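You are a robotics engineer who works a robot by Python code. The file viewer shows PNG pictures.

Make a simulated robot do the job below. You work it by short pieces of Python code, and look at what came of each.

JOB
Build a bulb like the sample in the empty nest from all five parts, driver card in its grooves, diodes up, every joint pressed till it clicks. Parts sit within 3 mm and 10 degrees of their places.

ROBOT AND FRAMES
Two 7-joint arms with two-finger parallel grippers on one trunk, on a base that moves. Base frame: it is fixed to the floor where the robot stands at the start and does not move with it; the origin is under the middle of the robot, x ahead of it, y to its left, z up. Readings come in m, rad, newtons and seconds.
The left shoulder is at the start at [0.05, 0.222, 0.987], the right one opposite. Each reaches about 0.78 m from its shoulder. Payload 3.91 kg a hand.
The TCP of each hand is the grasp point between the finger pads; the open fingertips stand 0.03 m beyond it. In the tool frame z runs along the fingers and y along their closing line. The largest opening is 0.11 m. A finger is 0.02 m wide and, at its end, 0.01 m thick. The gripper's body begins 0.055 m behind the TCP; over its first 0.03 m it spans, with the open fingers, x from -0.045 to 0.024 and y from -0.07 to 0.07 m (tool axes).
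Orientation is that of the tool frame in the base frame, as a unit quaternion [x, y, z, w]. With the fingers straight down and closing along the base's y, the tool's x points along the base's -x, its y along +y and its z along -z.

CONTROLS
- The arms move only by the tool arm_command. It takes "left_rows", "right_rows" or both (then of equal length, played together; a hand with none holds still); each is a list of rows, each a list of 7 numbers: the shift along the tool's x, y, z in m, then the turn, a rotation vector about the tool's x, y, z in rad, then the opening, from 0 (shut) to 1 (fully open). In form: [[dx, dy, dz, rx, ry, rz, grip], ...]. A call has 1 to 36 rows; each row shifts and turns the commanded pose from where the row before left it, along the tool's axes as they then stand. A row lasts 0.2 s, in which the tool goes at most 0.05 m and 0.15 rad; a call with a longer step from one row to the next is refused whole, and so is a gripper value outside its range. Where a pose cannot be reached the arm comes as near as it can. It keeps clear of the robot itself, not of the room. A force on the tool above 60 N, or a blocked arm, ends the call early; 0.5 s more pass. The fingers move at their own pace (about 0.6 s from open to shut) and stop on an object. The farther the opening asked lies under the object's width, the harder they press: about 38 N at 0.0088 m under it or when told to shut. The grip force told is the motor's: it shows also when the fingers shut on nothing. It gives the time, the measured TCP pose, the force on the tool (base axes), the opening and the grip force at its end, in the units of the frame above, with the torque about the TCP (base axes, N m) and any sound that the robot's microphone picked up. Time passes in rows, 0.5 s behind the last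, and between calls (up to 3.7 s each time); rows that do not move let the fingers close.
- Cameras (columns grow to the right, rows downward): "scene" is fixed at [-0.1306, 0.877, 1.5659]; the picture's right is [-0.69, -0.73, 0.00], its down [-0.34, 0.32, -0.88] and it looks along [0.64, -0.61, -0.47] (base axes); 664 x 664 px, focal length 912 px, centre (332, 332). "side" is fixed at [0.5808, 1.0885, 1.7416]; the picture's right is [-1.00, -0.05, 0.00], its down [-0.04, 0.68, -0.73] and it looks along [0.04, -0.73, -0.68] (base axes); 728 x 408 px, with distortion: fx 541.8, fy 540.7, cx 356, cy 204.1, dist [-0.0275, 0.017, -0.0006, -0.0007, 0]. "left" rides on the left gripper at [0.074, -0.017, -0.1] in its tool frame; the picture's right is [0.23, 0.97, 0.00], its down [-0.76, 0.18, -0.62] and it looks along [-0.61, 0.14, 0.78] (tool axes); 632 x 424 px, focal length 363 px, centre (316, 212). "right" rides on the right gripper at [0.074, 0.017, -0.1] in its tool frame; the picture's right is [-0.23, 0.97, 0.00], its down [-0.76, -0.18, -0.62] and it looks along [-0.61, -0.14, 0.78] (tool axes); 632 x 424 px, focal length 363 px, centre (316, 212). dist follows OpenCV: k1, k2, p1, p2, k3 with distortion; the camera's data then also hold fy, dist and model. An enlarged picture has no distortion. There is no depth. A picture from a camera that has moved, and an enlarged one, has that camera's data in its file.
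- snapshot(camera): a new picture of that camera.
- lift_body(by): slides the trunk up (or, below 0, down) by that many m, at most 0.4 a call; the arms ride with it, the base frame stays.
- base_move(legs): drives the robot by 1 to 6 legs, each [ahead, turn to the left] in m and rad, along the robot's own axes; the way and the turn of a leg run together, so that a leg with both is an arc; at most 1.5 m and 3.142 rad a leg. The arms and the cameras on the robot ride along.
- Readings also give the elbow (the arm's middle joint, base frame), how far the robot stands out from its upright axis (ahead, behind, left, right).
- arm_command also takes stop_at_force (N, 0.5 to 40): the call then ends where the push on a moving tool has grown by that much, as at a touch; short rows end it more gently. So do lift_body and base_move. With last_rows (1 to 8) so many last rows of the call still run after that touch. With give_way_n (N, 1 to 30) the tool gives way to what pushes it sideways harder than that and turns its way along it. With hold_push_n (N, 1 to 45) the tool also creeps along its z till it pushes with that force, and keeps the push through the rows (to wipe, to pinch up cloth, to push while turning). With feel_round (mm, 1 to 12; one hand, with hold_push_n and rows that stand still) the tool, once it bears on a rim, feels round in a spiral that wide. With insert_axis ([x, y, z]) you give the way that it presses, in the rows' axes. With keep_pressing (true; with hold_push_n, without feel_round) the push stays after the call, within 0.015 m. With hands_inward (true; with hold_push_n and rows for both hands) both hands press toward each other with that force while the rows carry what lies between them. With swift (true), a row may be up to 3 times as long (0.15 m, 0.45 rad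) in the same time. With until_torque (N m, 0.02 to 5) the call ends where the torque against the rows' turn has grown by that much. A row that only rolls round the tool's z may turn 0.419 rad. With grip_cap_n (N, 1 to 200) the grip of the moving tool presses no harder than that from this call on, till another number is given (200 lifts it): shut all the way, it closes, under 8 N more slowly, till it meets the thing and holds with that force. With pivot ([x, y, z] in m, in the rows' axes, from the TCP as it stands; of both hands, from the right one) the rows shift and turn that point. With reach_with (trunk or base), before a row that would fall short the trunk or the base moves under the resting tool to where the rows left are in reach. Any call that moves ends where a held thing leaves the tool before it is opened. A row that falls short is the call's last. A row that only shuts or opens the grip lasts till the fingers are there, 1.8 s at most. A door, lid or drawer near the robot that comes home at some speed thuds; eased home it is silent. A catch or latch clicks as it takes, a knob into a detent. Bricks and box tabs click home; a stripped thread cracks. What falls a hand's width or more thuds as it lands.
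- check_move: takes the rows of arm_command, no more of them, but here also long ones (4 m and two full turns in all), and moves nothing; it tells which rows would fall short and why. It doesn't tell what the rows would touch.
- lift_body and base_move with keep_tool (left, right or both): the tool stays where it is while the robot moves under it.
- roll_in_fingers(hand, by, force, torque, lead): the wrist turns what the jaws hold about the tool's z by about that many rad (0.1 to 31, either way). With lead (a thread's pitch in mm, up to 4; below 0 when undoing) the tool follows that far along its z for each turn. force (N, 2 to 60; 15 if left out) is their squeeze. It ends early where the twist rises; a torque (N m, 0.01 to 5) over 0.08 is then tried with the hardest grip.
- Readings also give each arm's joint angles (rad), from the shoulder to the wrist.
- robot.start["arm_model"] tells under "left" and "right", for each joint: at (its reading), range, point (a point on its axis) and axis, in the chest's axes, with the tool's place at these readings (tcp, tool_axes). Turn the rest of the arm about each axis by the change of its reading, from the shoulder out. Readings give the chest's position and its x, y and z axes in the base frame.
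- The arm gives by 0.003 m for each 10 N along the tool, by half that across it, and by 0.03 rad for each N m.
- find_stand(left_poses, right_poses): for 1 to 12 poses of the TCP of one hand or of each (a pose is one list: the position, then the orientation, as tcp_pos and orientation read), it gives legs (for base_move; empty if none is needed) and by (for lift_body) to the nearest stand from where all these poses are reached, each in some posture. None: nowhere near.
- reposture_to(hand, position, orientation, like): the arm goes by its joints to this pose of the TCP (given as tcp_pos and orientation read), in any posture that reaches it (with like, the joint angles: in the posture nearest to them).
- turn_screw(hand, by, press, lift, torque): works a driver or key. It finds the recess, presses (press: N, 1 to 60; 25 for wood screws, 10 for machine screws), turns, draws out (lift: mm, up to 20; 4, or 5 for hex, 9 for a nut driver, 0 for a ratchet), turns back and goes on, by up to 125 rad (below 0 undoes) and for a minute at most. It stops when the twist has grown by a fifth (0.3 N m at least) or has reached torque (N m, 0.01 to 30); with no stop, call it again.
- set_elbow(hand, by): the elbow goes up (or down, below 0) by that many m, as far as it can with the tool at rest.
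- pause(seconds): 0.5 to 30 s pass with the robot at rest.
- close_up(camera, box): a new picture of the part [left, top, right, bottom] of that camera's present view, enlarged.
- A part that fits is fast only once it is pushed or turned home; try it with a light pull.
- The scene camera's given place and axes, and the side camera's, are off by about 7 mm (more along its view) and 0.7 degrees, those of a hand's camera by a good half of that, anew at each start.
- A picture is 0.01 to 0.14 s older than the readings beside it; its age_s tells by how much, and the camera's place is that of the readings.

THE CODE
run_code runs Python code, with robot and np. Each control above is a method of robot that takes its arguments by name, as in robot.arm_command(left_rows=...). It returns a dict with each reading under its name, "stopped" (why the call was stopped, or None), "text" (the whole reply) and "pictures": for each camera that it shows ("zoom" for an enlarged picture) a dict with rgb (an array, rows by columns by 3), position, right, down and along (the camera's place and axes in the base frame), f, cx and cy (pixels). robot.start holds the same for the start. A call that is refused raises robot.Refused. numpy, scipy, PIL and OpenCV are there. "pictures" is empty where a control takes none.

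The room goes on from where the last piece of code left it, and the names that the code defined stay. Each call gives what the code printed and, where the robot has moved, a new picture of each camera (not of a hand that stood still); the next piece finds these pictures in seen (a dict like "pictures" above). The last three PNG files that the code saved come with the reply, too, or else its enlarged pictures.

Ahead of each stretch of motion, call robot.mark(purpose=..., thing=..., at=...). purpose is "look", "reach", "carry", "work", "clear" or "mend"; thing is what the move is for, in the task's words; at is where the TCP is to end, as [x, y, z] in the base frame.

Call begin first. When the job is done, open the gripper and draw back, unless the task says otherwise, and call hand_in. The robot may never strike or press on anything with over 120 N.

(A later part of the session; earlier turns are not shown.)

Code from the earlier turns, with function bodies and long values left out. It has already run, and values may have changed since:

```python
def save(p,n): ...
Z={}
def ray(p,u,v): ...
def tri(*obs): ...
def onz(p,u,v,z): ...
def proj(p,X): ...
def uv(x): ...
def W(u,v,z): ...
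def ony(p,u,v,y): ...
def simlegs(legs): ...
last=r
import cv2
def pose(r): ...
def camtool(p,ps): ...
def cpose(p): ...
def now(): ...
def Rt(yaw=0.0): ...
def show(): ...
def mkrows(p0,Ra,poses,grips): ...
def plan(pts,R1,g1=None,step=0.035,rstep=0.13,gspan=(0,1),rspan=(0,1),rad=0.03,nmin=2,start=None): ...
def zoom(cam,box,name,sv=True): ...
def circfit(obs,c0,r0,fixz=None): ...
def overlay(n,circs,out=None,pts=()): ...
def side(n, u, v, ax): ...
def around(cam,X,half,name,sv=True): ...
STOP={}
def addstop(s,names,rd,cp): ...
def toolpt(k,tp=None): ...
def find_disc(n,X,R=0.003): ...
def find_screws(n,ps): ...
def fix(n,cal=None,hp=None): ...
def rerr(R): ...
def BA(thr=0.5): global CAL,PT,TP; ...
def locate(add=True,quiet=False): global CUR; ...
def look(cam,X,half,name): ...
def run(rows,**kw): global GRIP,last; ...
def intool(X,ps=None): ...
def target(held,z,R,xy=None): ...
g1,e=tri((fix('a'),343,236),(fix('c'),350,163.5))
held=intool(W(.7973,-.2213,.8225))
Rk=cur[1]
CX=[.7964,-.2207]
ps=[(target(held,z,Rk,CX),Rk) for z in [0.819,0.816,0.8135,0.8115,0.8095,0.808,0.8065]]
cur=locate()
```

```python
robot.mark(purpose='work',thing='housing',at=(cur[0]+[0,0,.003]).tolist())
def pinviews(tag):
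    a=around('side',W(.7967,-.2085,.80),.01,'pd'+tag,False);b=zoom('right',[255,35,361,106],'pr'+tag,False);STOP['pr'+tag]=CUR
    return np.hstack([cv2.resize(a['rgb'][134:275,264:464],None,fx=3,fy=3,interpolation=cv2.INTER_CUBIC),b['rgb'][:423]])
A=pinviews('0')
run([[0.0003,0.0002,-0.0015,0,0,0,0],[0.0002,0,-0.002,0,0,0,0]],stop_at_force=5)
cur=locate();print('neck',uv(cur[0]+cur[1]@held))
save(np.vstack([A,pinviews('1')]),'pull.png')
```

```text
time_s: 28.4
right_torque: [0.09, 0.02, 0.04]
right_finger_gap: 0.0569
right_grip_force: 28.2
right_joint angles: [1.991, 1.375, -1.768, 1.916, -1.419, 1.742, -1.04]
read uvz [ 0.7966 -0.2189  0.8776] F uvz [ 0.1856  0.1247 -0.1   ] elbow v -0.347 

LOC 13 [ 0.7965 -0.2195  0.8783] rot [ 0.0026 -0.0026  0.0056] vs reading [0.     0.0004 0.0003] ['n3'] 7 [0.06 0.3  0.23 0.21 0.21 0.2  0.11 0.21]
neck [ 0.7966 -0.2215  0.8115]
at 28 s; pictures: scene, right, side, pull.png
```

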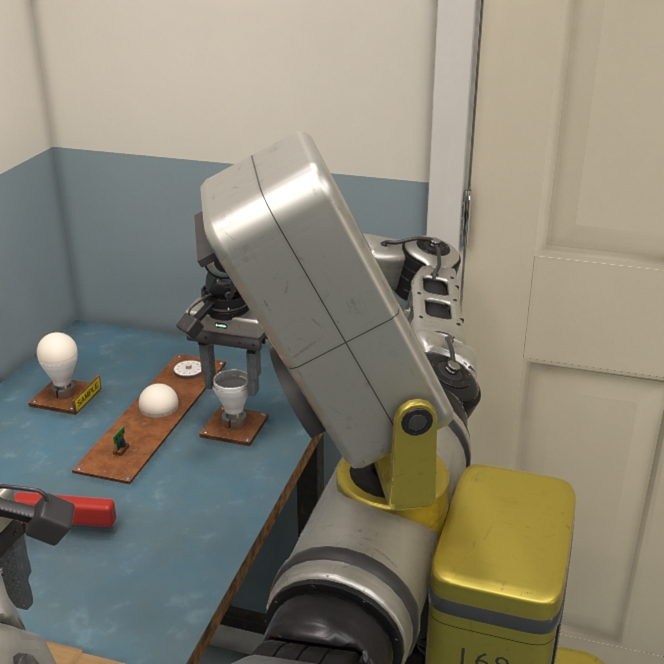

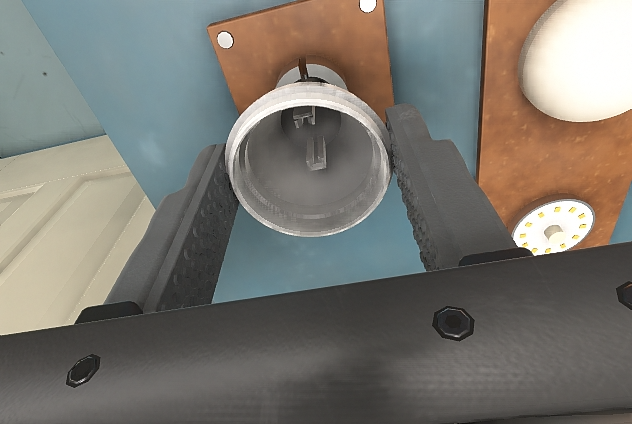

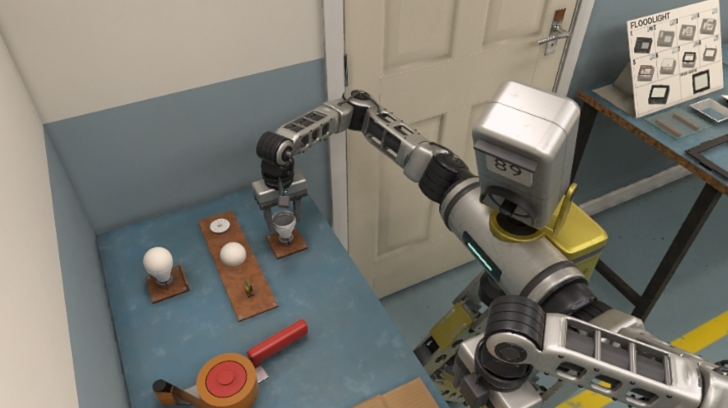

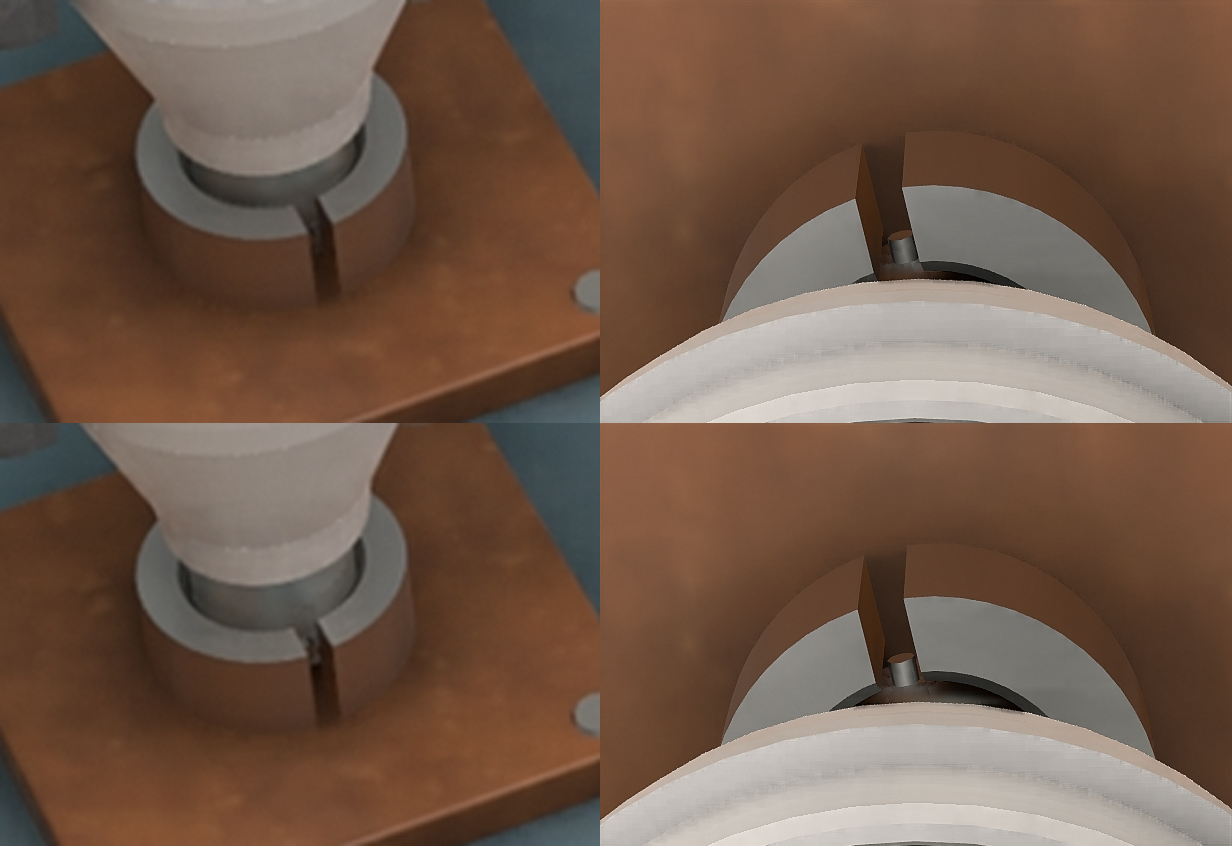

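```python
run([[0,0,0.0015,0,0,0,0],[0,0,0.0015,0,0,0,0],[0,0,0.001,0,0,0,0]],stop_at_force=5)
cur=locate();print('neck',uv(cur[0]+cur[1]@held))
def onu(n,u,v,u0):
    o,d=ray(fix(n),u,v);o=uv(o);d=uv(d);return o+d*(u0-o[0])/d[0]
for q in [(145,407),(149,450),(206,339),(210,382),(166,505)]:print(q,onu('sA',*q,0.9248))
print('capacitor top',onu('sA',197,424,0.9205))
print([uv(onz(fix('h2card'),*q,0.820)) for q in [(311,125.5),(325,124),(348,372),(361,370.5)]])
robot.mark(purpose='clear',thing='housing',at=cur[0].tolist())
run([[0,0,0,0,0,0,0.66]])
robot.mark(purpose='reach',thing='driver card',at=W(0.9257,-0.1105,0.843).tolist())
u0=uv(cur[0])
run(plan([W(u0[0],u0[1],0.917),W(0.88,-0.15,0.917),W(0.928,-0.1105,0.895),W(0.928,-0.1105,0.859)],Rt(0),g1=0.2,gspan=(.22,.8),start=cur,step=0.028))
cur=locate()
look('right',W(.9258,-.1105,.815),.03,'a');look('scene',W(.9258,-.1105,.815),.04,'b');look('side',W(.7967,-.2204,.84),.04,'c')
```

```text
time_s: 29.3
right_torque: [0.11, 0.09, 0.0]
right_finger_gap: 0.0569
right_grip_force: 28.5
right_joint angles: [1.984, 1.375, -1.772, 1.915, -1.422, 1.733, -1.044]
read uvz [ 0.7968 -0.2194  0.875 ] F uvz [-0.0928  1.6617  1.4   ] elbow v -0.349 

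LOC 14 [ 0.7969 -0.2198  0.8756] rot [ 0.0059 -0.0025  0.0058] vs reading [0.0004 0.0005 0.0002] ['n3'] 7 [0.03 0.04 0.03 0.02 0.04 0.01 0.02 0.03]
neck [ 0.797  -0.2215  0.8088]
(145, 407) [ 0.9248 -0.0957  0.8201]
(149, 450) [ 0.9248 -0.0948  0.8085]
(206, 339) [ 0.9248 -0.1248  0.82  ]
(210, 382) [ 0.9248 -0.124   0.8082]
(166, 505) [ 0.9248 -0.0985  0.7903]
capacitor top [ 0.9205 -0.1094  0.8069]
[array([ 0.9248, -0.0957,  0.82  ]), array([ 0.9264, -0.0959,  0.82  ]), array([ 0.9248, -0.1254,  0.82  ]), array([ 0.9264, -0.1255,  0.82  ])]
time_s: 29.8
right_mean force: [-0.26, 0.03, 0.05]
right_torque: [0.01, -0.03, -0.01]
right_finger_gap: 0.0728
right_grip_force: 0.1
right_joint angles: [1.983, 1.377, -1.772, 1.915, -1.424, 1.733, -1.044]
read uvz [ 0.7973 -0.2197  0.8742] F uvz [-0.1102 -0.3973 -0.6   ] elbow v -0.348 

time_s: 32.4
right_torque: [0.01, 0.01, 0.0]
right_finger_gap: 0.0221
right_grip_force: 0.0
right_joint angles: [1.831, 0.812, -1.761, 1.475, -1.4, 1.593, -0.932]
read uvz [ 0.9268 -0.1095  0.8577] F uvz [ 0.0522 -0.7192  0.2   ] elbow v -0.265 

LOC 15 [ 0.9265 -0.11    0.8582] rot [-0.0085  0.0004 -0.0009] vs reading [-0.0005  0.0002  0.0009] [] 8 [0.05 0.02 0.11 0.02 0.15 0.04 0.   0.06]
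at 32 s; pictures: scene, right, side, a.png, b.png, c.png
```

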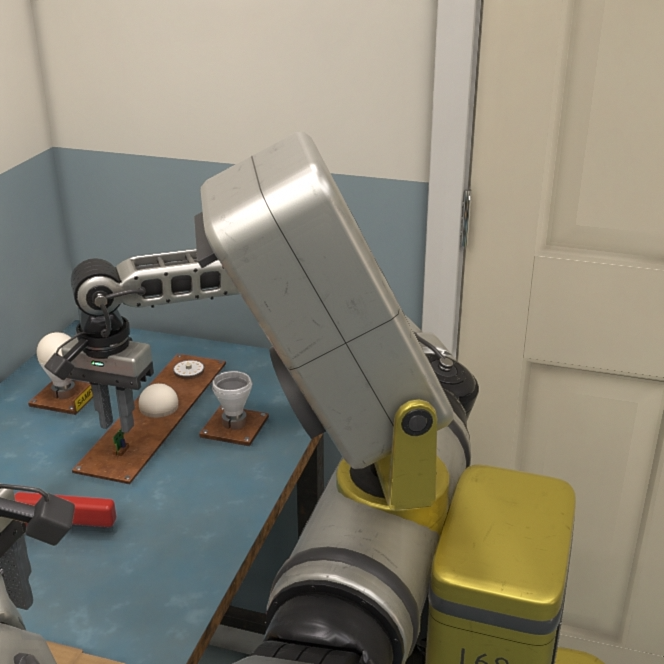

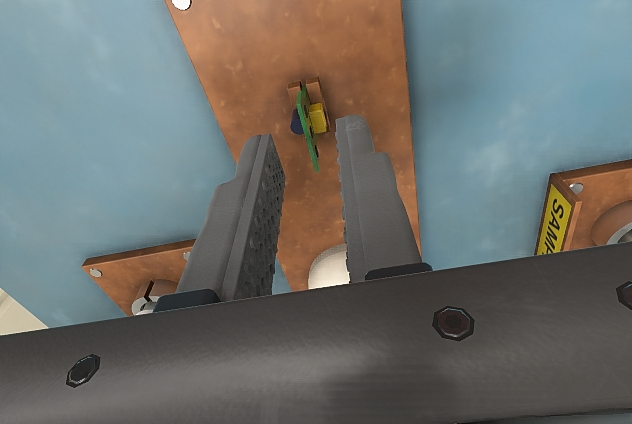

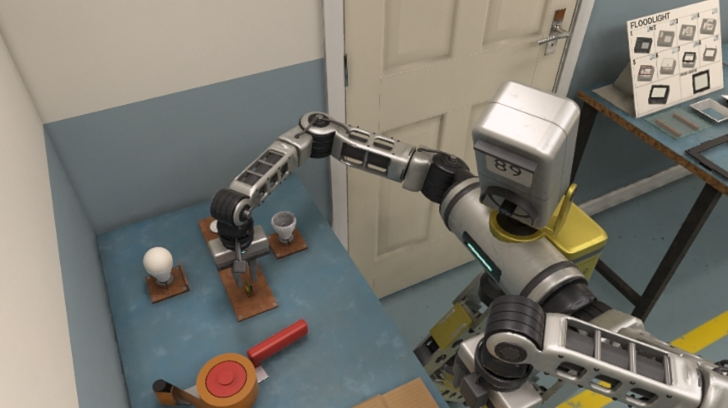

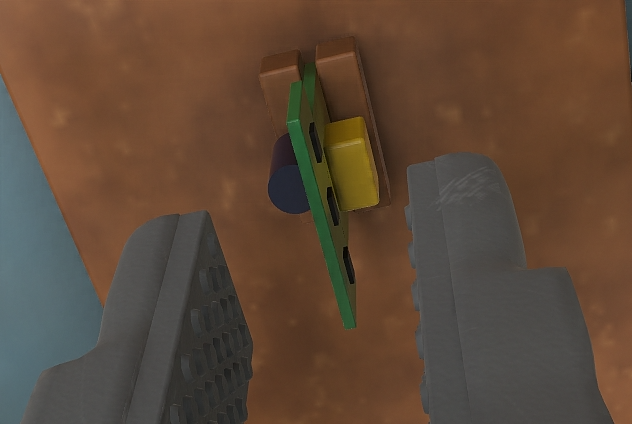

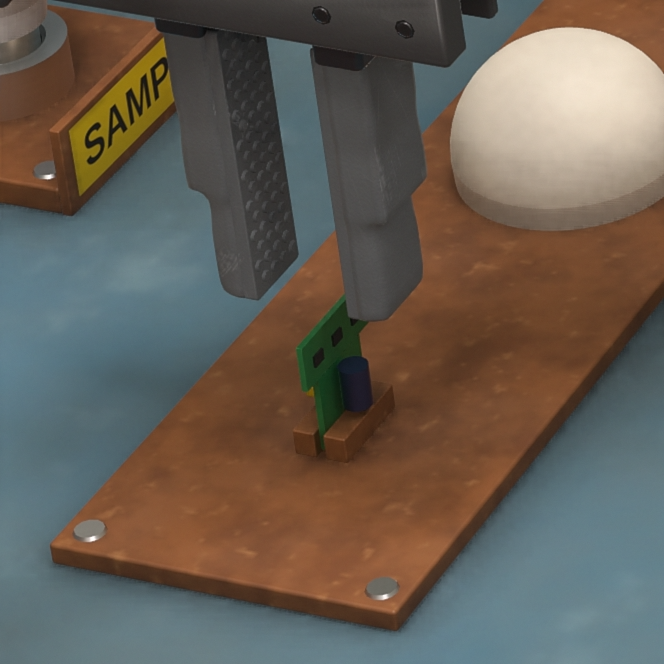

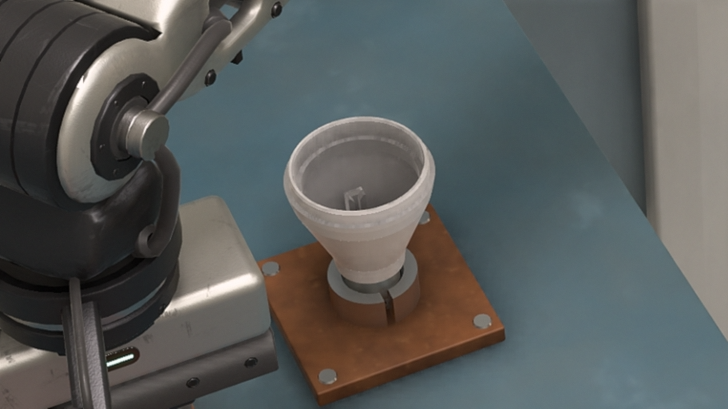

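```python
a=onz(fix('a'),293,122,0.820);b=onz(fix('a'),350,328,0.820);print(uv(a),uv(b),intool(a),intool(b))
cc=uv((a+b)/2)
run(plan([W(cc[0],cc[1],0.8412)],Rt(0),g1=0.13,start=cur,nmin=3))
cur=locate();print('card in tool',intool((a+b)/2))
look('right',W(.9258,-.1105,.815),.025,'a');look('scene',W(.7967,-.2204,.84),.04,'hb');Z['hc']=Z['c']
```

```text
[ 0.9259 -0.096   0.82  ] [ 0.9259 -0.1255  0.82  ] [ 0.0144 -0.0006  0.0381] [-0.0152 -0.0006  0.0383]
time_s: 33.6
right_torque: [0.02, -0.02, 0.04]
right_finger_gap: 0.0132
right_grip_force: 0.0
right_joint angles: [1.796, 0.817, -1.766, 1.477, -1.414, 1.559, -0.937]
read uvz [ 0.9272 -0.1118  0.8395] F uvz [ 0.348  -0.1972  0.1   ] elbow v -0.264 

LOC 16 [ 0.9274 -0.1114  0.8408] rot [-0.0036  0.0029 -0.0022] vs reading [ 0.0002 -0.0003  0.0012] [] 8 [0.12 0.14 0.12 0.17 0.16 0.11 0.17 0.19]
card in tool [ 0.0008 -0.0015  0.0208]
at 34 s; pictures: scene, right, side, a.png, hb.png
```

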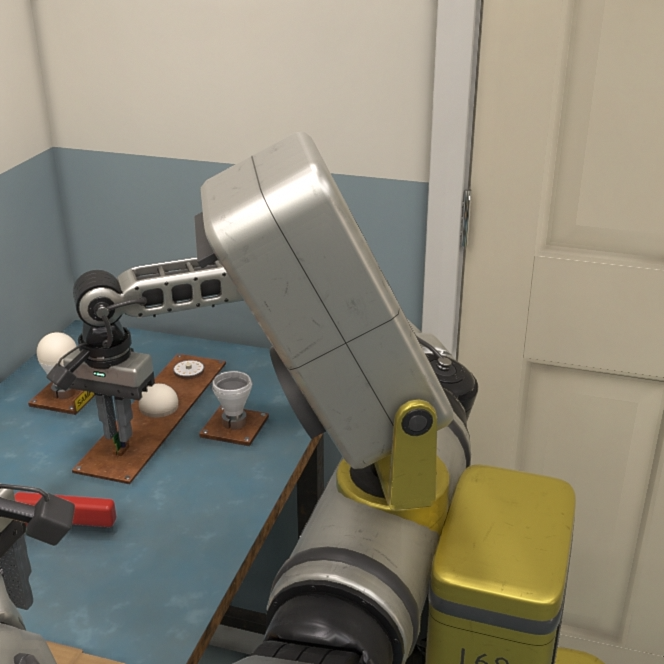

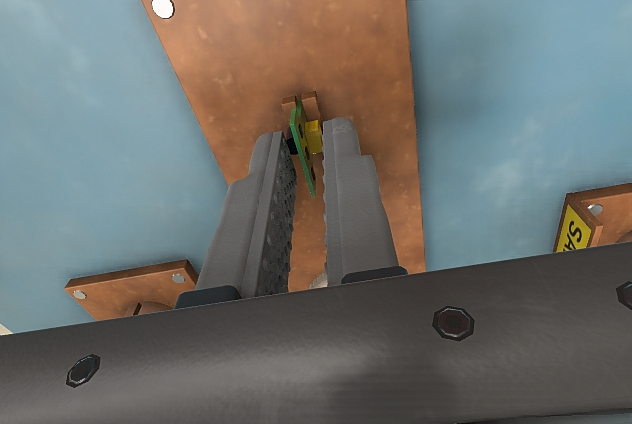

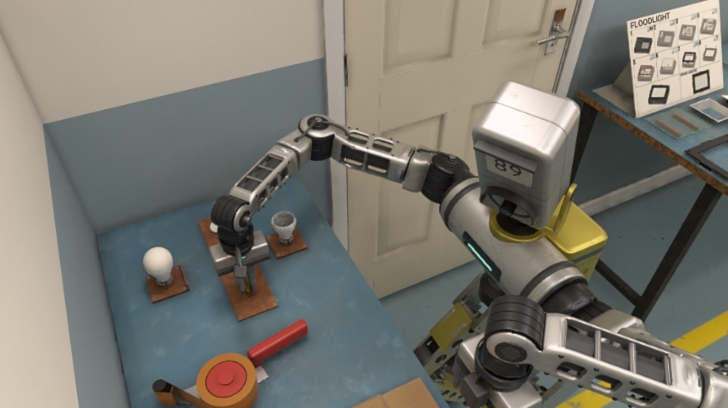

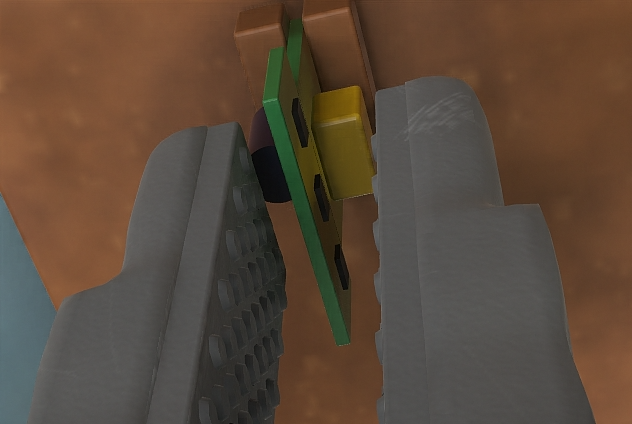

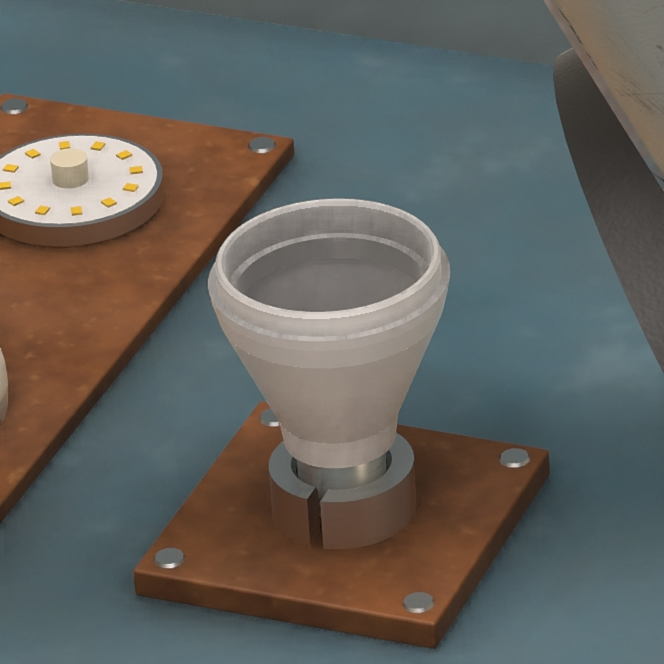

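```python
x,e=circfit({'hb':[(216,265),(441,255),(337,199),(320,319)],'hc':[(289,172),(426,160),(361,116),(353,216)]},[.797,-.22,.861],.027);print('rim in nest',x,e);HN=x[:2]
run([[0.0003,-0.0016,0,0,0,0,0.13],[0,0,0,0,0,0,0.13],[0,0,0,0,0,0,0.0]],grip_cap_n=25)
cur=locate()
if 0.0002<last['right_finger_gap']<0.005 or True:
    look('right',W(.9258,-.1105,.815),.025,'a')
```

```text
rim in nest [ 0.797  -0.2215  0.8608  0.0272] [ 0.1  0.2  1.4  1.1 -2.  -2.   0.9  1.3]
time_s: 34.6
right_mean force: [0.15, -0.14, -0.06]
right_torque: [-0.01, 0.01, -0.01]
right_finger_gap: 0.0007
right_grip_force: 14.5
right_joint angles: [1.798, 0.822, -1.765, 1.489, -1.414, 1.56, -0.93]
read uvz [ 0.9262 -0.1103  0.8414] F uvz [ 0.7221 -0.754   0.3   ] elbow v -0.266 

LOC 17 [ 0.9254 -0.1105  0.8415] rot [-0.0012  0.0023 -0.0005] vs reading [-0.0003  0.0003 -0.0001] [] 7 [0.02 0.02 0.04 0.15 0.04 0.04 0.07]
at 35 s; pictures: scene, right, side, a.png
```

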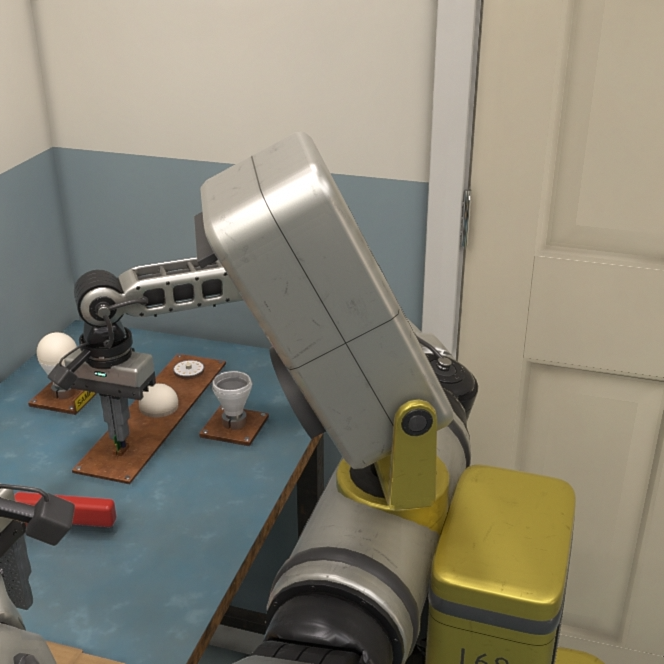

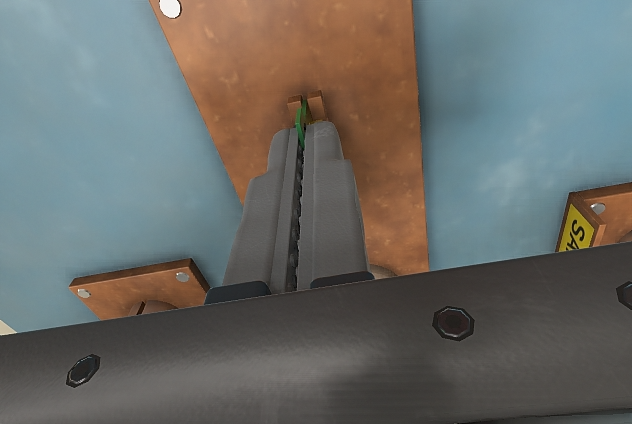

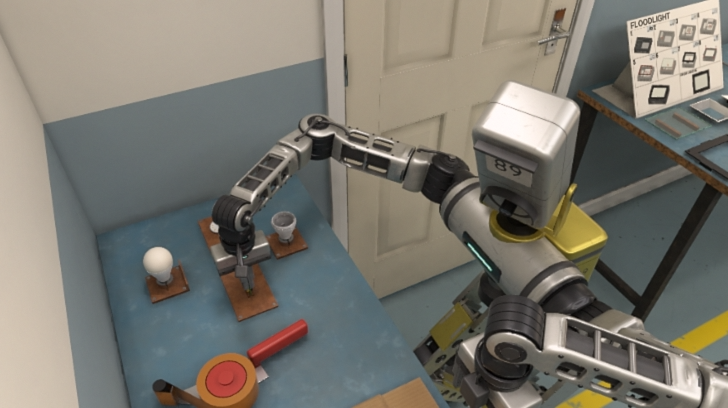

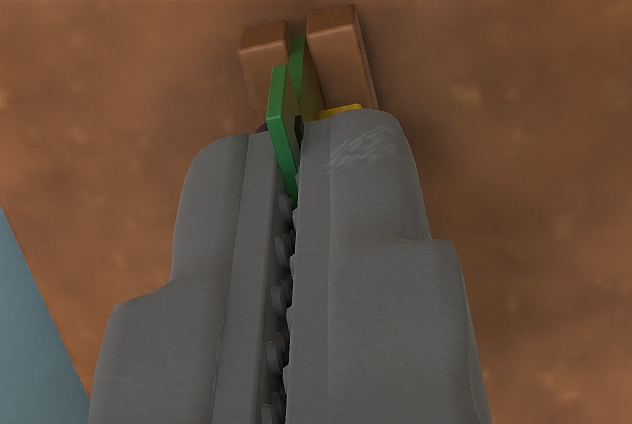

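```python
robot.mark(purpose='carry',thing='driver card',at=W(*HN,0.872).tolist())
u0=uv(cur[0])
run(plan([W(u0[0],u0[1],0.895),W(0.87,-0.157,0.938),W(HN[0]-.001,HN[1],0.938),W(HN[0]-.001,HN[1],0.919)],Rt(0),start=cur,step=0.028,rad=0.025))
cur=locate()
look('right',W(*HN,.86),.033,'a');look('scene',W(*HN,.87),.04,'b');look('side',W(*HN,.87),.04,'c')
```

```text
time_s: 37.3
right_torque: [0.03, 0.0, -0.01]
right_finger_gap: 0.0007
right_grip_force: 14.1
right_joint angles: [2.032, 1.346, -1.693, 1.869, -1.374, 1.852, -1.035]
read uvz [ 0.7955 -0.2213  0.9155] F uvz [ 0.0522 -0.7192 -1.    ] elbow v -0.345 

LOC 18 [ 0.7956 -0.2217  0.9157] rot [ 0.0014 -0.0004 -0.0008] vs reading [-0.0001 -0.0001  0.    ] ['n3'] 7 [0.05 0.14 0.15 0.12 0.09 0.13 0.09 0.11]
at 37 s; pictures: scene, right, side, a.png, b.png, c.png
```

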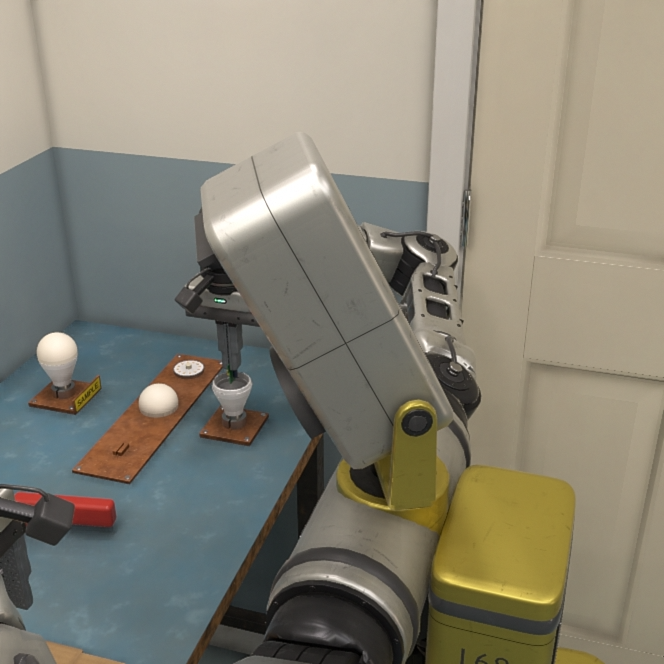

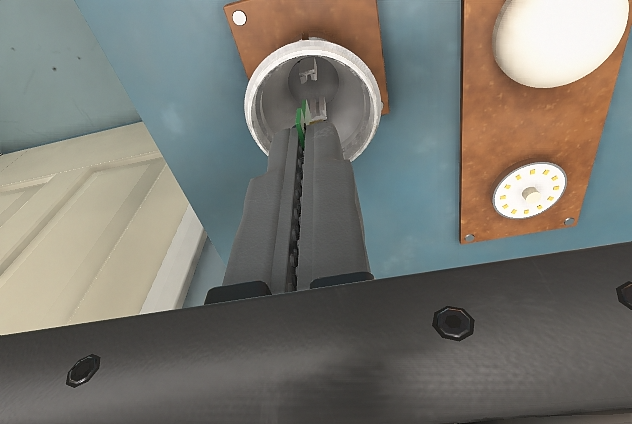

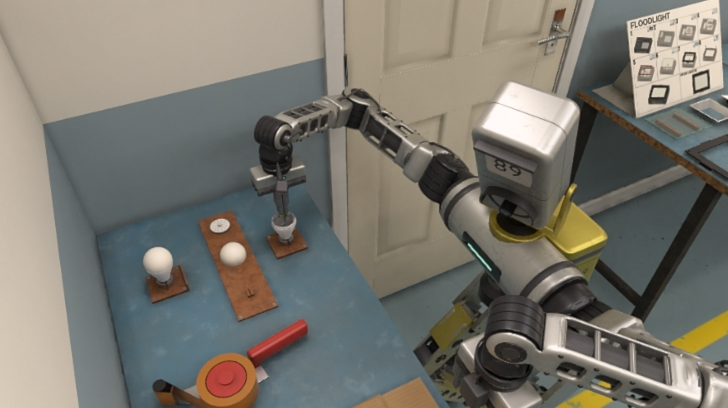

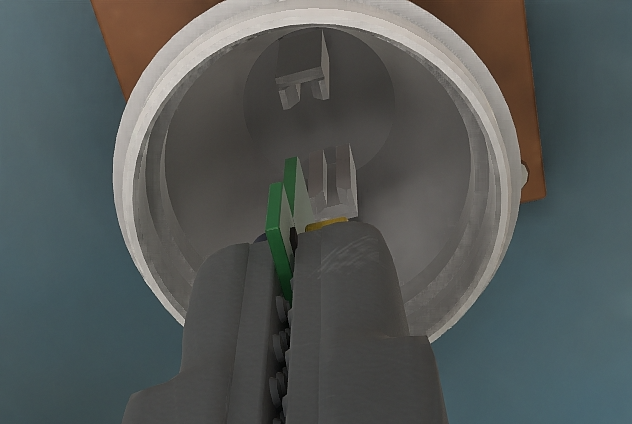

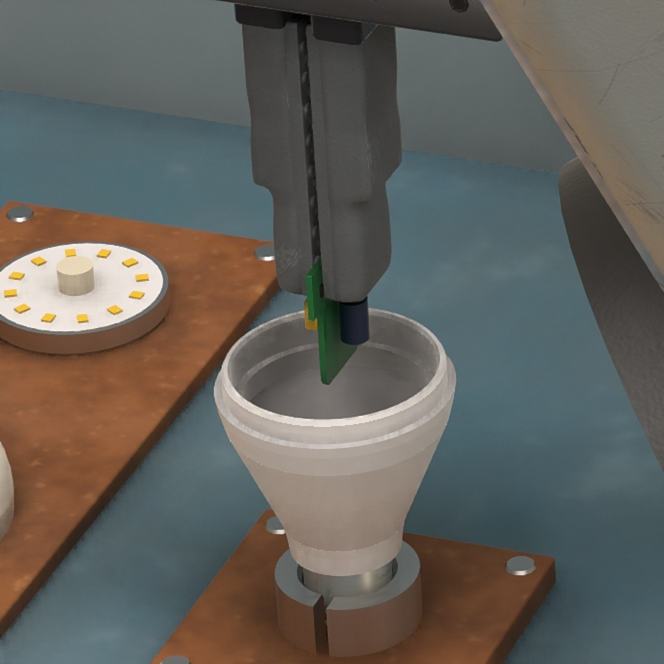

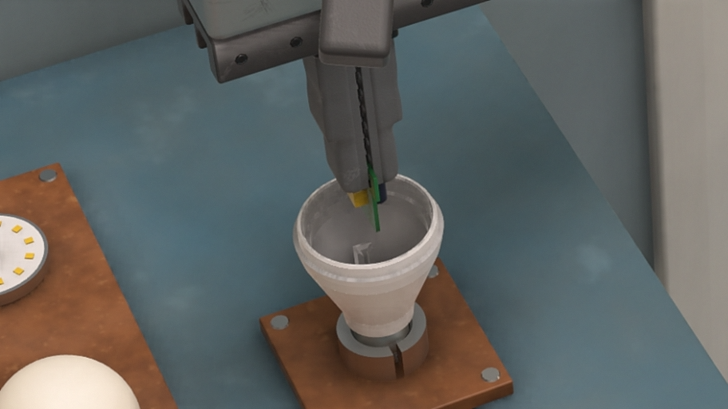

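```python
z=zoom('right',[259,58,365,129],'g',False);STOP['g']=CUR
im=z['rgb'][:, 180:450].astype(float);im=np.clip((im-30)*2.0,0,255).astype(np.uint8)
save(cv2.resize(im,None,fx=2.5,fy=2.5,interpolation=cv2.INTER_CUBIC),'g.png')
cb,e=tri((fix('a'),291,158),(fix('b'),326,382),(fix('c'),378,231));print('card near bottom',uv(cb),e,intool(cb))
ct,e=tri((fix('a'),272,230),(fix('b'),310,273));print('card near top',uv(ct),e,intool(ct))
```

```text
card near bottom [ 0.7955 -0.2121  0.8619] [np.float64(0.00021629511709182777), np.float64(0.00021496036447050517), np.float64(0.00025280166575888024)] [ 0.0095 -0.0001  0.0539]
card near top [ 0.7954 -0.2069  0.8954] [np.float64(0.00028764425189091653), np.float64(0.0002876442518909208)] [ 0.0147 -0.0002  0.0204]
at 37 s; pictures: g.png
```

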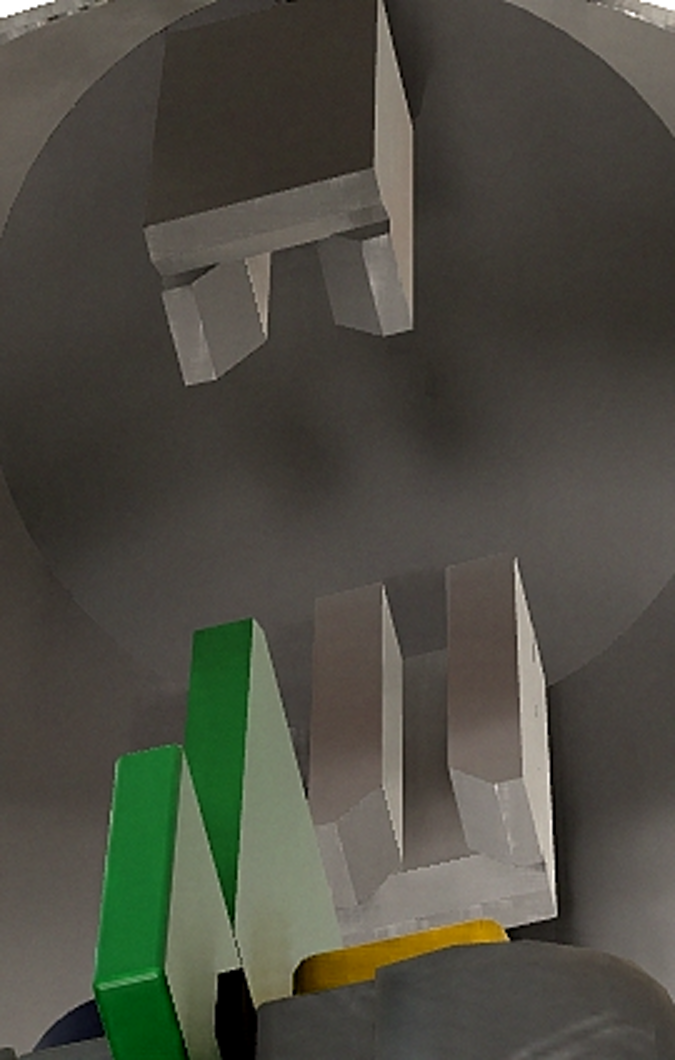

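```python
def G(x,y,z):return uv(onz(fix('g'),180+x/2.5,y/2.5,z))
for zg in [0.8362,0.8372]:
    a=np.array([G(144,229,zg),G(374,168,zg),G(185,385,zg),G(413,329,zg),G(312,826,zg),G(523,778,zg),G(557,917,zg)]);print(a)
print(uv(tri((fix('g'),180+557/2.5,917/2.5),(fix('c'),353,245))[0]))
print('floor',[G(316,598,z) for z in (.8146,.816,.818)],[G(515,553,z) for z in (.8146,.816,.818)])
```

```text
[[ 0.793  -0.2089  0.8362]
 [ 0.8002 -0.2087  0.8362]
 [ 0.793  -0.2138  0.8362]
 [ 0.8003 -0.2137  0.8362]
 [ 0.7934 -0.2287  0.8362]
 [ 0.8004 -0.2286  0.8362]
 [ 0.8005 -0.2336  0.8362]]
[[ 0.7931 -0.2086  0.8372]
 [ 0.8003 -0.2084  0.8372]
 [ 0.7931 -0.2135  0.8372]
 [ 0.8003 -0.2134  0.8372]
 [ 0.7935 -0.2282  0.8372]
 [ 0.8005 -0.2282  0.8372]
 [ 0.8006 -0.2331  0.8372]]
[ 0.8007 -0.2326  0.8385]
floor [array([ 0.793 , -0.2293,  0.8146]), array([ 0.7932, -0.2288,  0.816 ]), array([ 0.7934, -0.228 ,  0.818 ])] [array([ 0.8003, -0.2293,  0.8146]), array([ 0.8004, -0.2288,  0.816 ]), array([ 0.8006, -0.2281,  0.818 ])]
at 37 s; pictures: none, as the robot has not moved
```

```python
held=np.array([-0.0003,-0.0001,0.0545]);GX=np.array([0.7968,-0.2211]);Rk=Rt(0.011)
run(plan([target(held,0.8405,Rk,GX)],Rk,start=cur,nmin=4))
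cur=locate();c=uv(cur[0]+cur[1]@held);print('card bottom',c)
if np.abs(c[:2]-GX).max()<0.001:
    Rk=cur[1]
    robot.mark(purpose='work',thing='driver card',at=target(held,0.8165,Rk,GX).tolist())
    ps=[(target(held,z,Rk,GX),Rk) for z in [0.8378,0.8355,0.8325,0.8285,0.8245,0.821,0.8185,0.817,0.8155,0.814,0.8125]]
    run(mkrows(*cur,ps,[0]*len(ps)),stop_at_force=6)
    cur=locate();print('card bottom',uv(cur[0]+cur[1]@held))
look('right',W(*HN,.85),.033,'a');look('scene',W(*HN,.86),.04,'b');look('side',W(*HN,.86),.04,'c')
```

```text
time_s: 38.5
right_torque: [0.0, 0.0, -0.01]
right_finger_gap: 0.0007
right_grip_force: 14.3
right_joint angles: [1.988, 1.356, -1.709, 1.89, -1.401, 1.798, -1.042]
read uvz [ 0.7982 -0.2205  0.8954] F uvz [ 0.174  -0.0986  0.2   ] elbow v -0.345 

LOC 19 [ 0.7978 -0.2202  0.8956] rot [ 0.0008 -0.0007  0.0076] vs reading [-0.0009  0.0006  0.0001] ['n3'] 7 [0.05 0.04 0.03 0.02 0.02 0.02 0.05 0.01]
card bottom [ 0.7978 -0.2205  0.8411]
time_s: 41.4
right_torque: [0.0, -0.02, 0.02]
right_finger_gap: 0.0007
right_grip_force: 14.5
right_joint angles: [1.937, 1.381, -1.726, 1.916, -1.436, 1.74, -1.045]
stopped in row 11 (right hand): the force on the tool changed by as much as was asked; the commanded pose now lies on the row's line, as far along as the tool got
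read uvz [ 0.7974 -0.2203  0.8711] F uvz [0.4089 0.1131 1.    ] elbow v -0.348 

LOC 20 [ 0.7965 -0.2214  0.8719] rot [ 0.0009 -0.0003  0.0064] vs reading [-0.0008 -0.0003  0.0007] ['n3'] 7 [0.02 0.08 0.06 0.05 0.03 0.04 0.03 0.04]
card bottom [ 0.7964 -0.2216  0.8174]
at 41 s; pictures: scene, right, side, a.png, b.png, c.png
```

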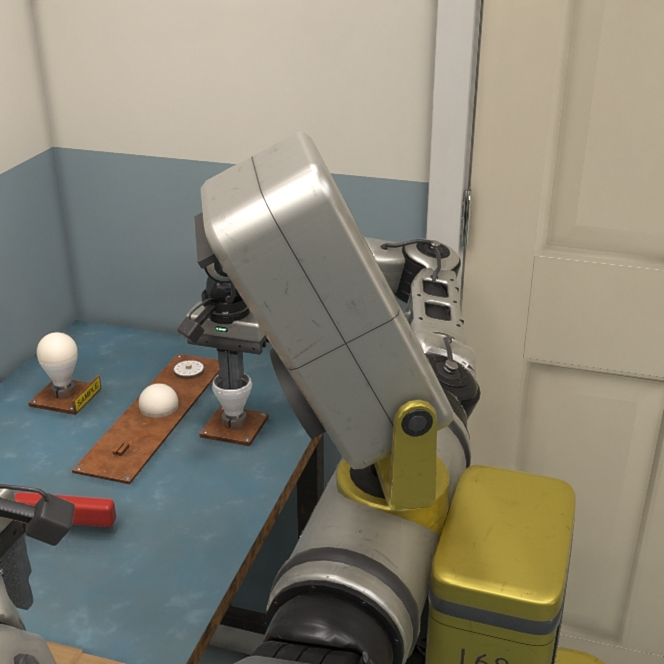

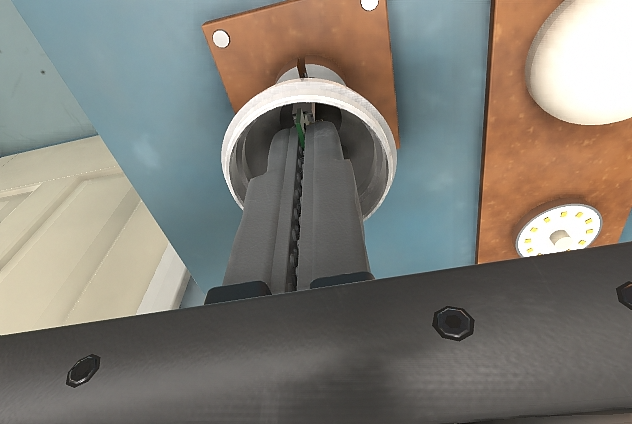

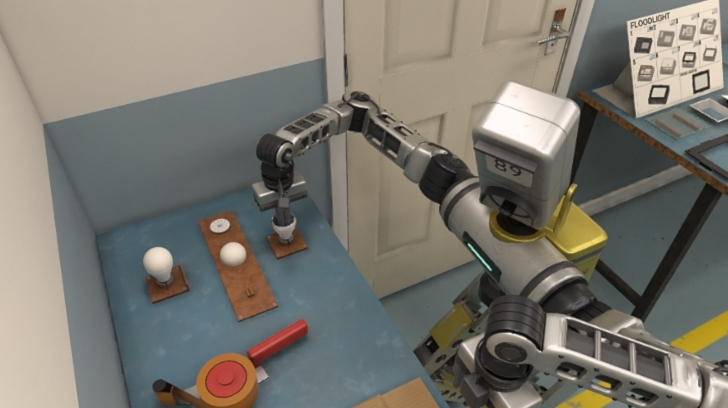

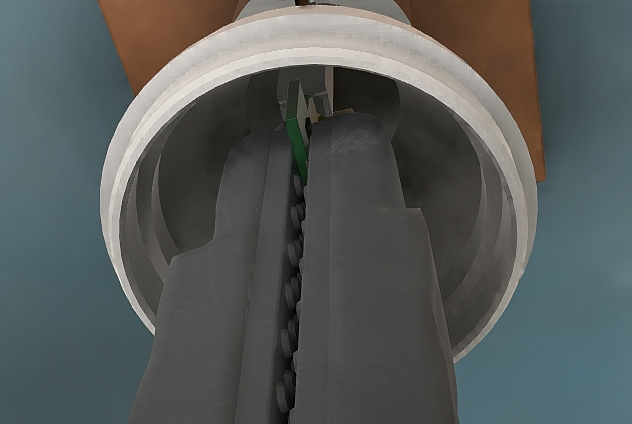

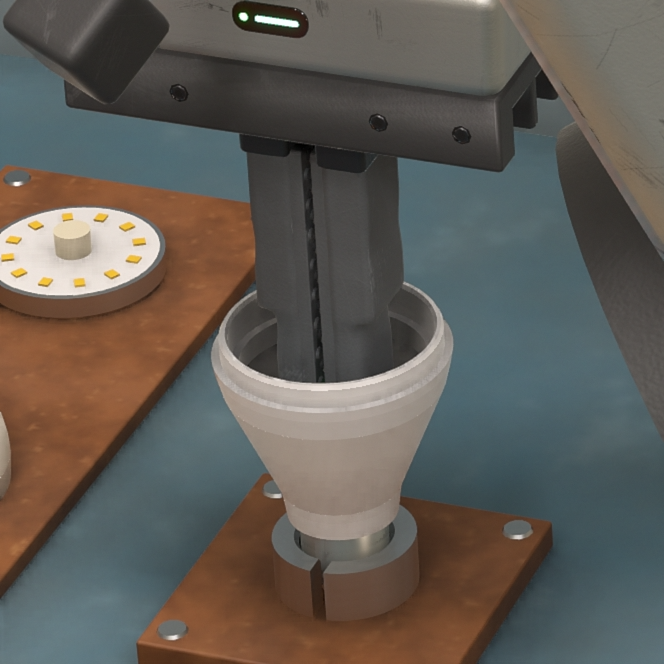

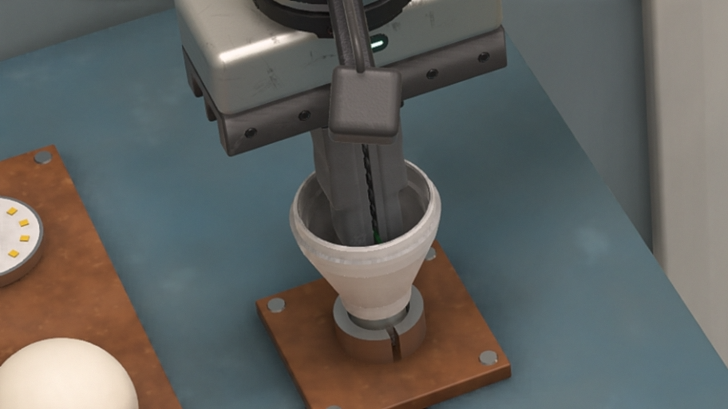

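```python
def cardview(tag):
    z=zoom('right',[252,80,358,151],'cv'+tag,False);STOP['cv'+tag]=CUR
    return np.clip(z['rgb'].astype(float)*1.8,0,255).astype(np.uint8)
A=cardview('0');print(proj(fix('a'),cur[0]+cur[1]@np.array([0.0147,-0.0002,0.0204])))
run([[0,0,0.001,0,0,0,0]]*7,stop_at_force=14)
cur=locate();print('card bottom',uv(cur[0]+cur[1]@held))
save(np.vstack([A,cardview('1')]),'cv.png')
```

```text
[289.359  121.7984]
time_s: 42.9
right_torque: [-0.05, -0.02, -0.03]
right_finger_gap: 0.0007
right_grip_force: 14.4
right_joint angles: [1.932, 1.386, -1.723, 1.922, -1.442, 1.731, -1.047]
read uvz [ 0.7972 -0.2203  0.8706] F uvz [-0.4466  0.0232 15.1   ] elbow v -0.349 

LOC 21 [ 0.7964 -0.2215  0.8713] rot [ 0.0019 -0.0071  0.0074] vs reading [-0.0007  0.0005  0.0007] ['n3'] 7 [0.08 0.05 0.06 0.08 0.06 0.05 0.07 0.01]
card bottom [ 0.7967 -0.2217  0.8168]
at 43 s; pictures: scene, side, cv.png
```

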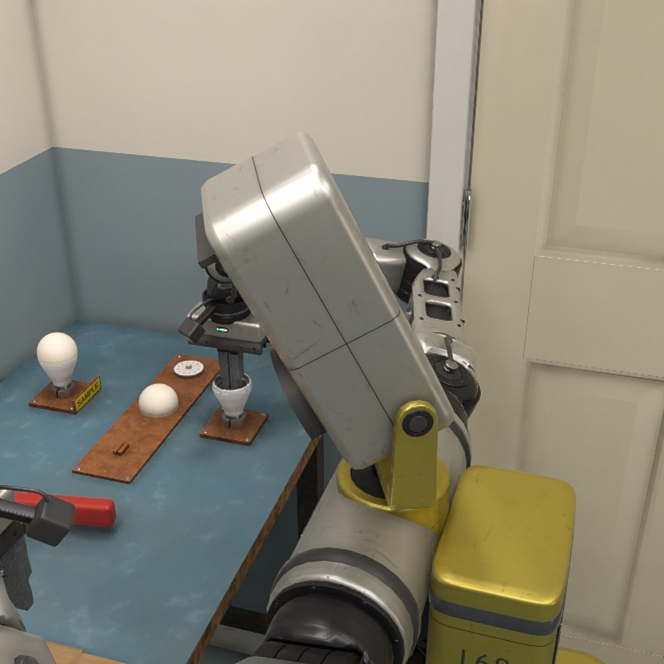

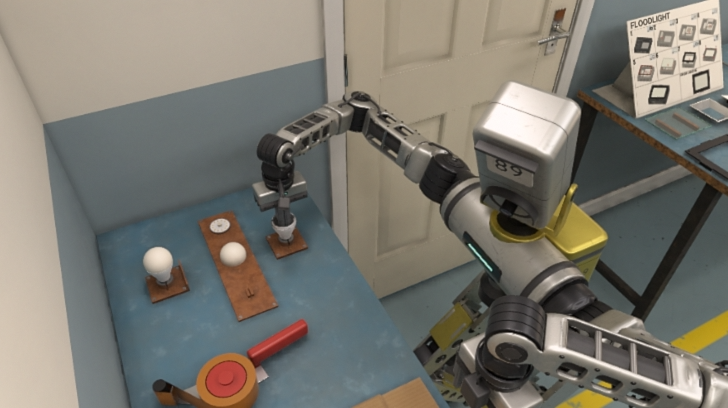

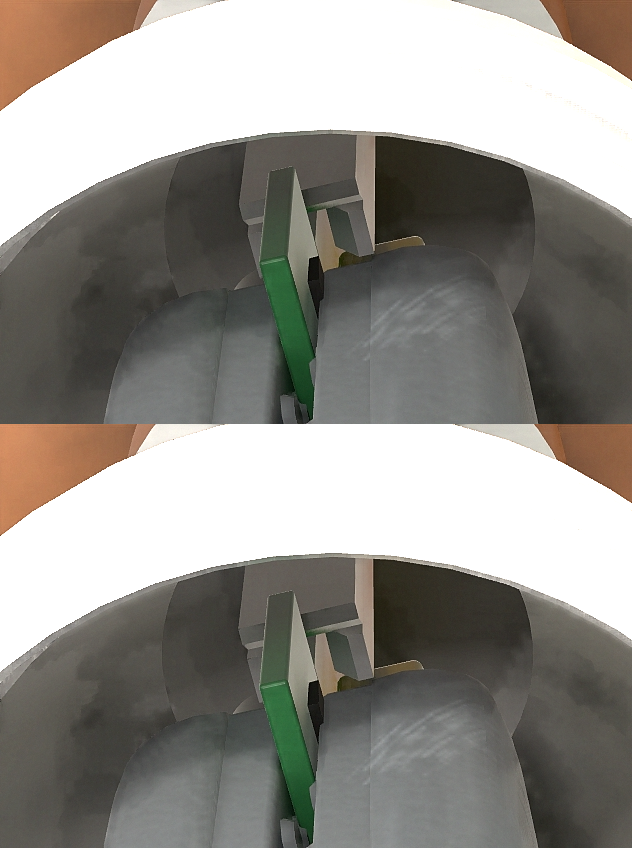

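```python
def onv(n,u,v,v0):
    o,d=ray(fix(n),u,v);o=uv(o);d=uv(d);return o+d*(v0-o[1])/d[1]
# housing on the board: post top and foot
for tq,bq in [((362,602),(310,383)),((535,567),(478,348))]:
    t=uv(onz(fix('h2hous'),190+tq[0]/4,80+tq[1]/4,0.814));print(t,onv('h2hous',190+bq[0]/4,80+bq[1]/4,t[1]))
print('groove top now',onv('cv1',238,627-424,-0.2090),onv('cv1',355,603-424,-0.2090))
t=uv(cur[0]+cur[1]@np.array([0.0147,-0.0002,0.0204]));print('card top',t,'bar bottom',onv('cv1',281,592-424,t[1]))
print('ledge inner',circfit({'h2hous':[(300,358),(161,225),(456,205),(420,300),(200,315)],'sA':[(285,161),(215,182),(345,170)]},[.9257,-.1652,.83],.023))
overlay('hb',[(*HN,.8608,.0272),(*HN,.8525,.023),(*HN,.8525,.0252)])
print('plate bottom',circfit({'sB':[(185,187),(230,180),(265,157),(140,183)],'h3plate':[(310,85),(235,108),(375,102)]},[.9263,-.3395,.786],.025))
print('plate top',circfit({'h3plate':[(198,190),(310,99),(305,274)],'sB':[(103,131),(272,123),(192,86),(183,170)]},[.926,-.3396,.795],.026))
print('knob top',circfit({'h3plate':[(286,211),(333,209),(309,190),(309,230)],'sB':[(168,108),(203,107),(185,99),(186,116)]},[.926,-.3396,.80],.005))
```

```text
[ 0.9223 -0.1729  0.814 ] [ 0.9223 -0.1729  0.7942]
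[ 0.9295 -0.1729  0.814 ] [ 0.9296 -0.1729  0.7942]
groove top now [ 0.793  -0.209   0.8356] [ 0.8003 -0.209   0.8359]
card top [ 0.7962 -0.2068  0.8509] bar bottom [ 0.7963 -0.2068  0.8374]
ledge inner (array([ 0.926 , -0.1648,  0.8302,  0.0228]), array([ 3.1,  2.1, -0.5, -0.3, -4.3,  0.9, -1. ,  0.4]))
plate bottom (array([ 0.9262, -0.3395,  0.7878,  0.0248]), array([-0.6,  1. , -0.4, -0. , -0.4,  0.2,  0.3]))
plate top (array([ 0.9263, -0.3397,  0.7934,  0.0248]), array([-0.1,  0.4,  0.4, -0.1,  0.1, -0.8, -0.8]))
knob top (array([ 0.9264, -0.3393,  0.8002,  0.0053]), array([-0.8, -0.4,  1.7,  0.9, -0.9,  0.1,  0.1, -1.1]))
at 43 s; pictures: hb_o.png
```

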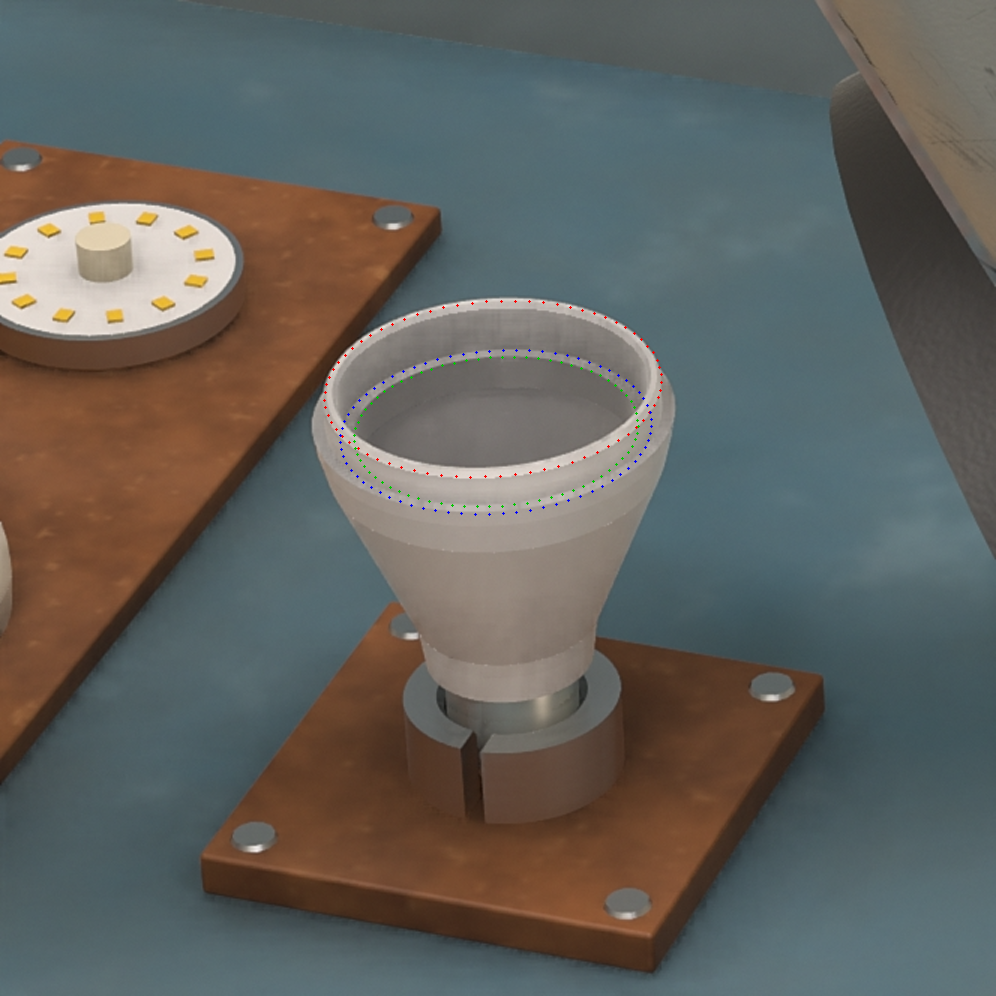

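```python
run([[0,0,0.001,0,0,0,0]]*3,stop_at_force=10)
cur=locate();print('card bottom',uv(cur[0]+cur[1]@held))
save(np.vstack([A,cardview('2')]),'cv.png')
```

```text
time_s: 44.2
right_torque: [-0.09, 0.02, 0.0]
right_finger_gap: 0.0004
right_grip_force: 38.6
right_joint angles: [1.927, 1.386, -1.723, 1.92, -1.442, 1.726, -1.051]
read uvz [ 0.7979 -0.2224  0.8686] F uvz [-0.1943 -1.1542 17.1   ] elbow v -0.350 

LOC 22 [ 0.7964 -0.2212  0.8699] rot [ 0.0043 -0.0089  0.0082] vs reading [-0.0009  0.001   0.0007] ['n3'] 7 [0.07 0.08 0.05 0.04 0.08 0.01 0.04 0.06]
card bottom [ 0.7968 -0.2212  0.8154]
at 44 s; pictures: scene, side, cv.png
```

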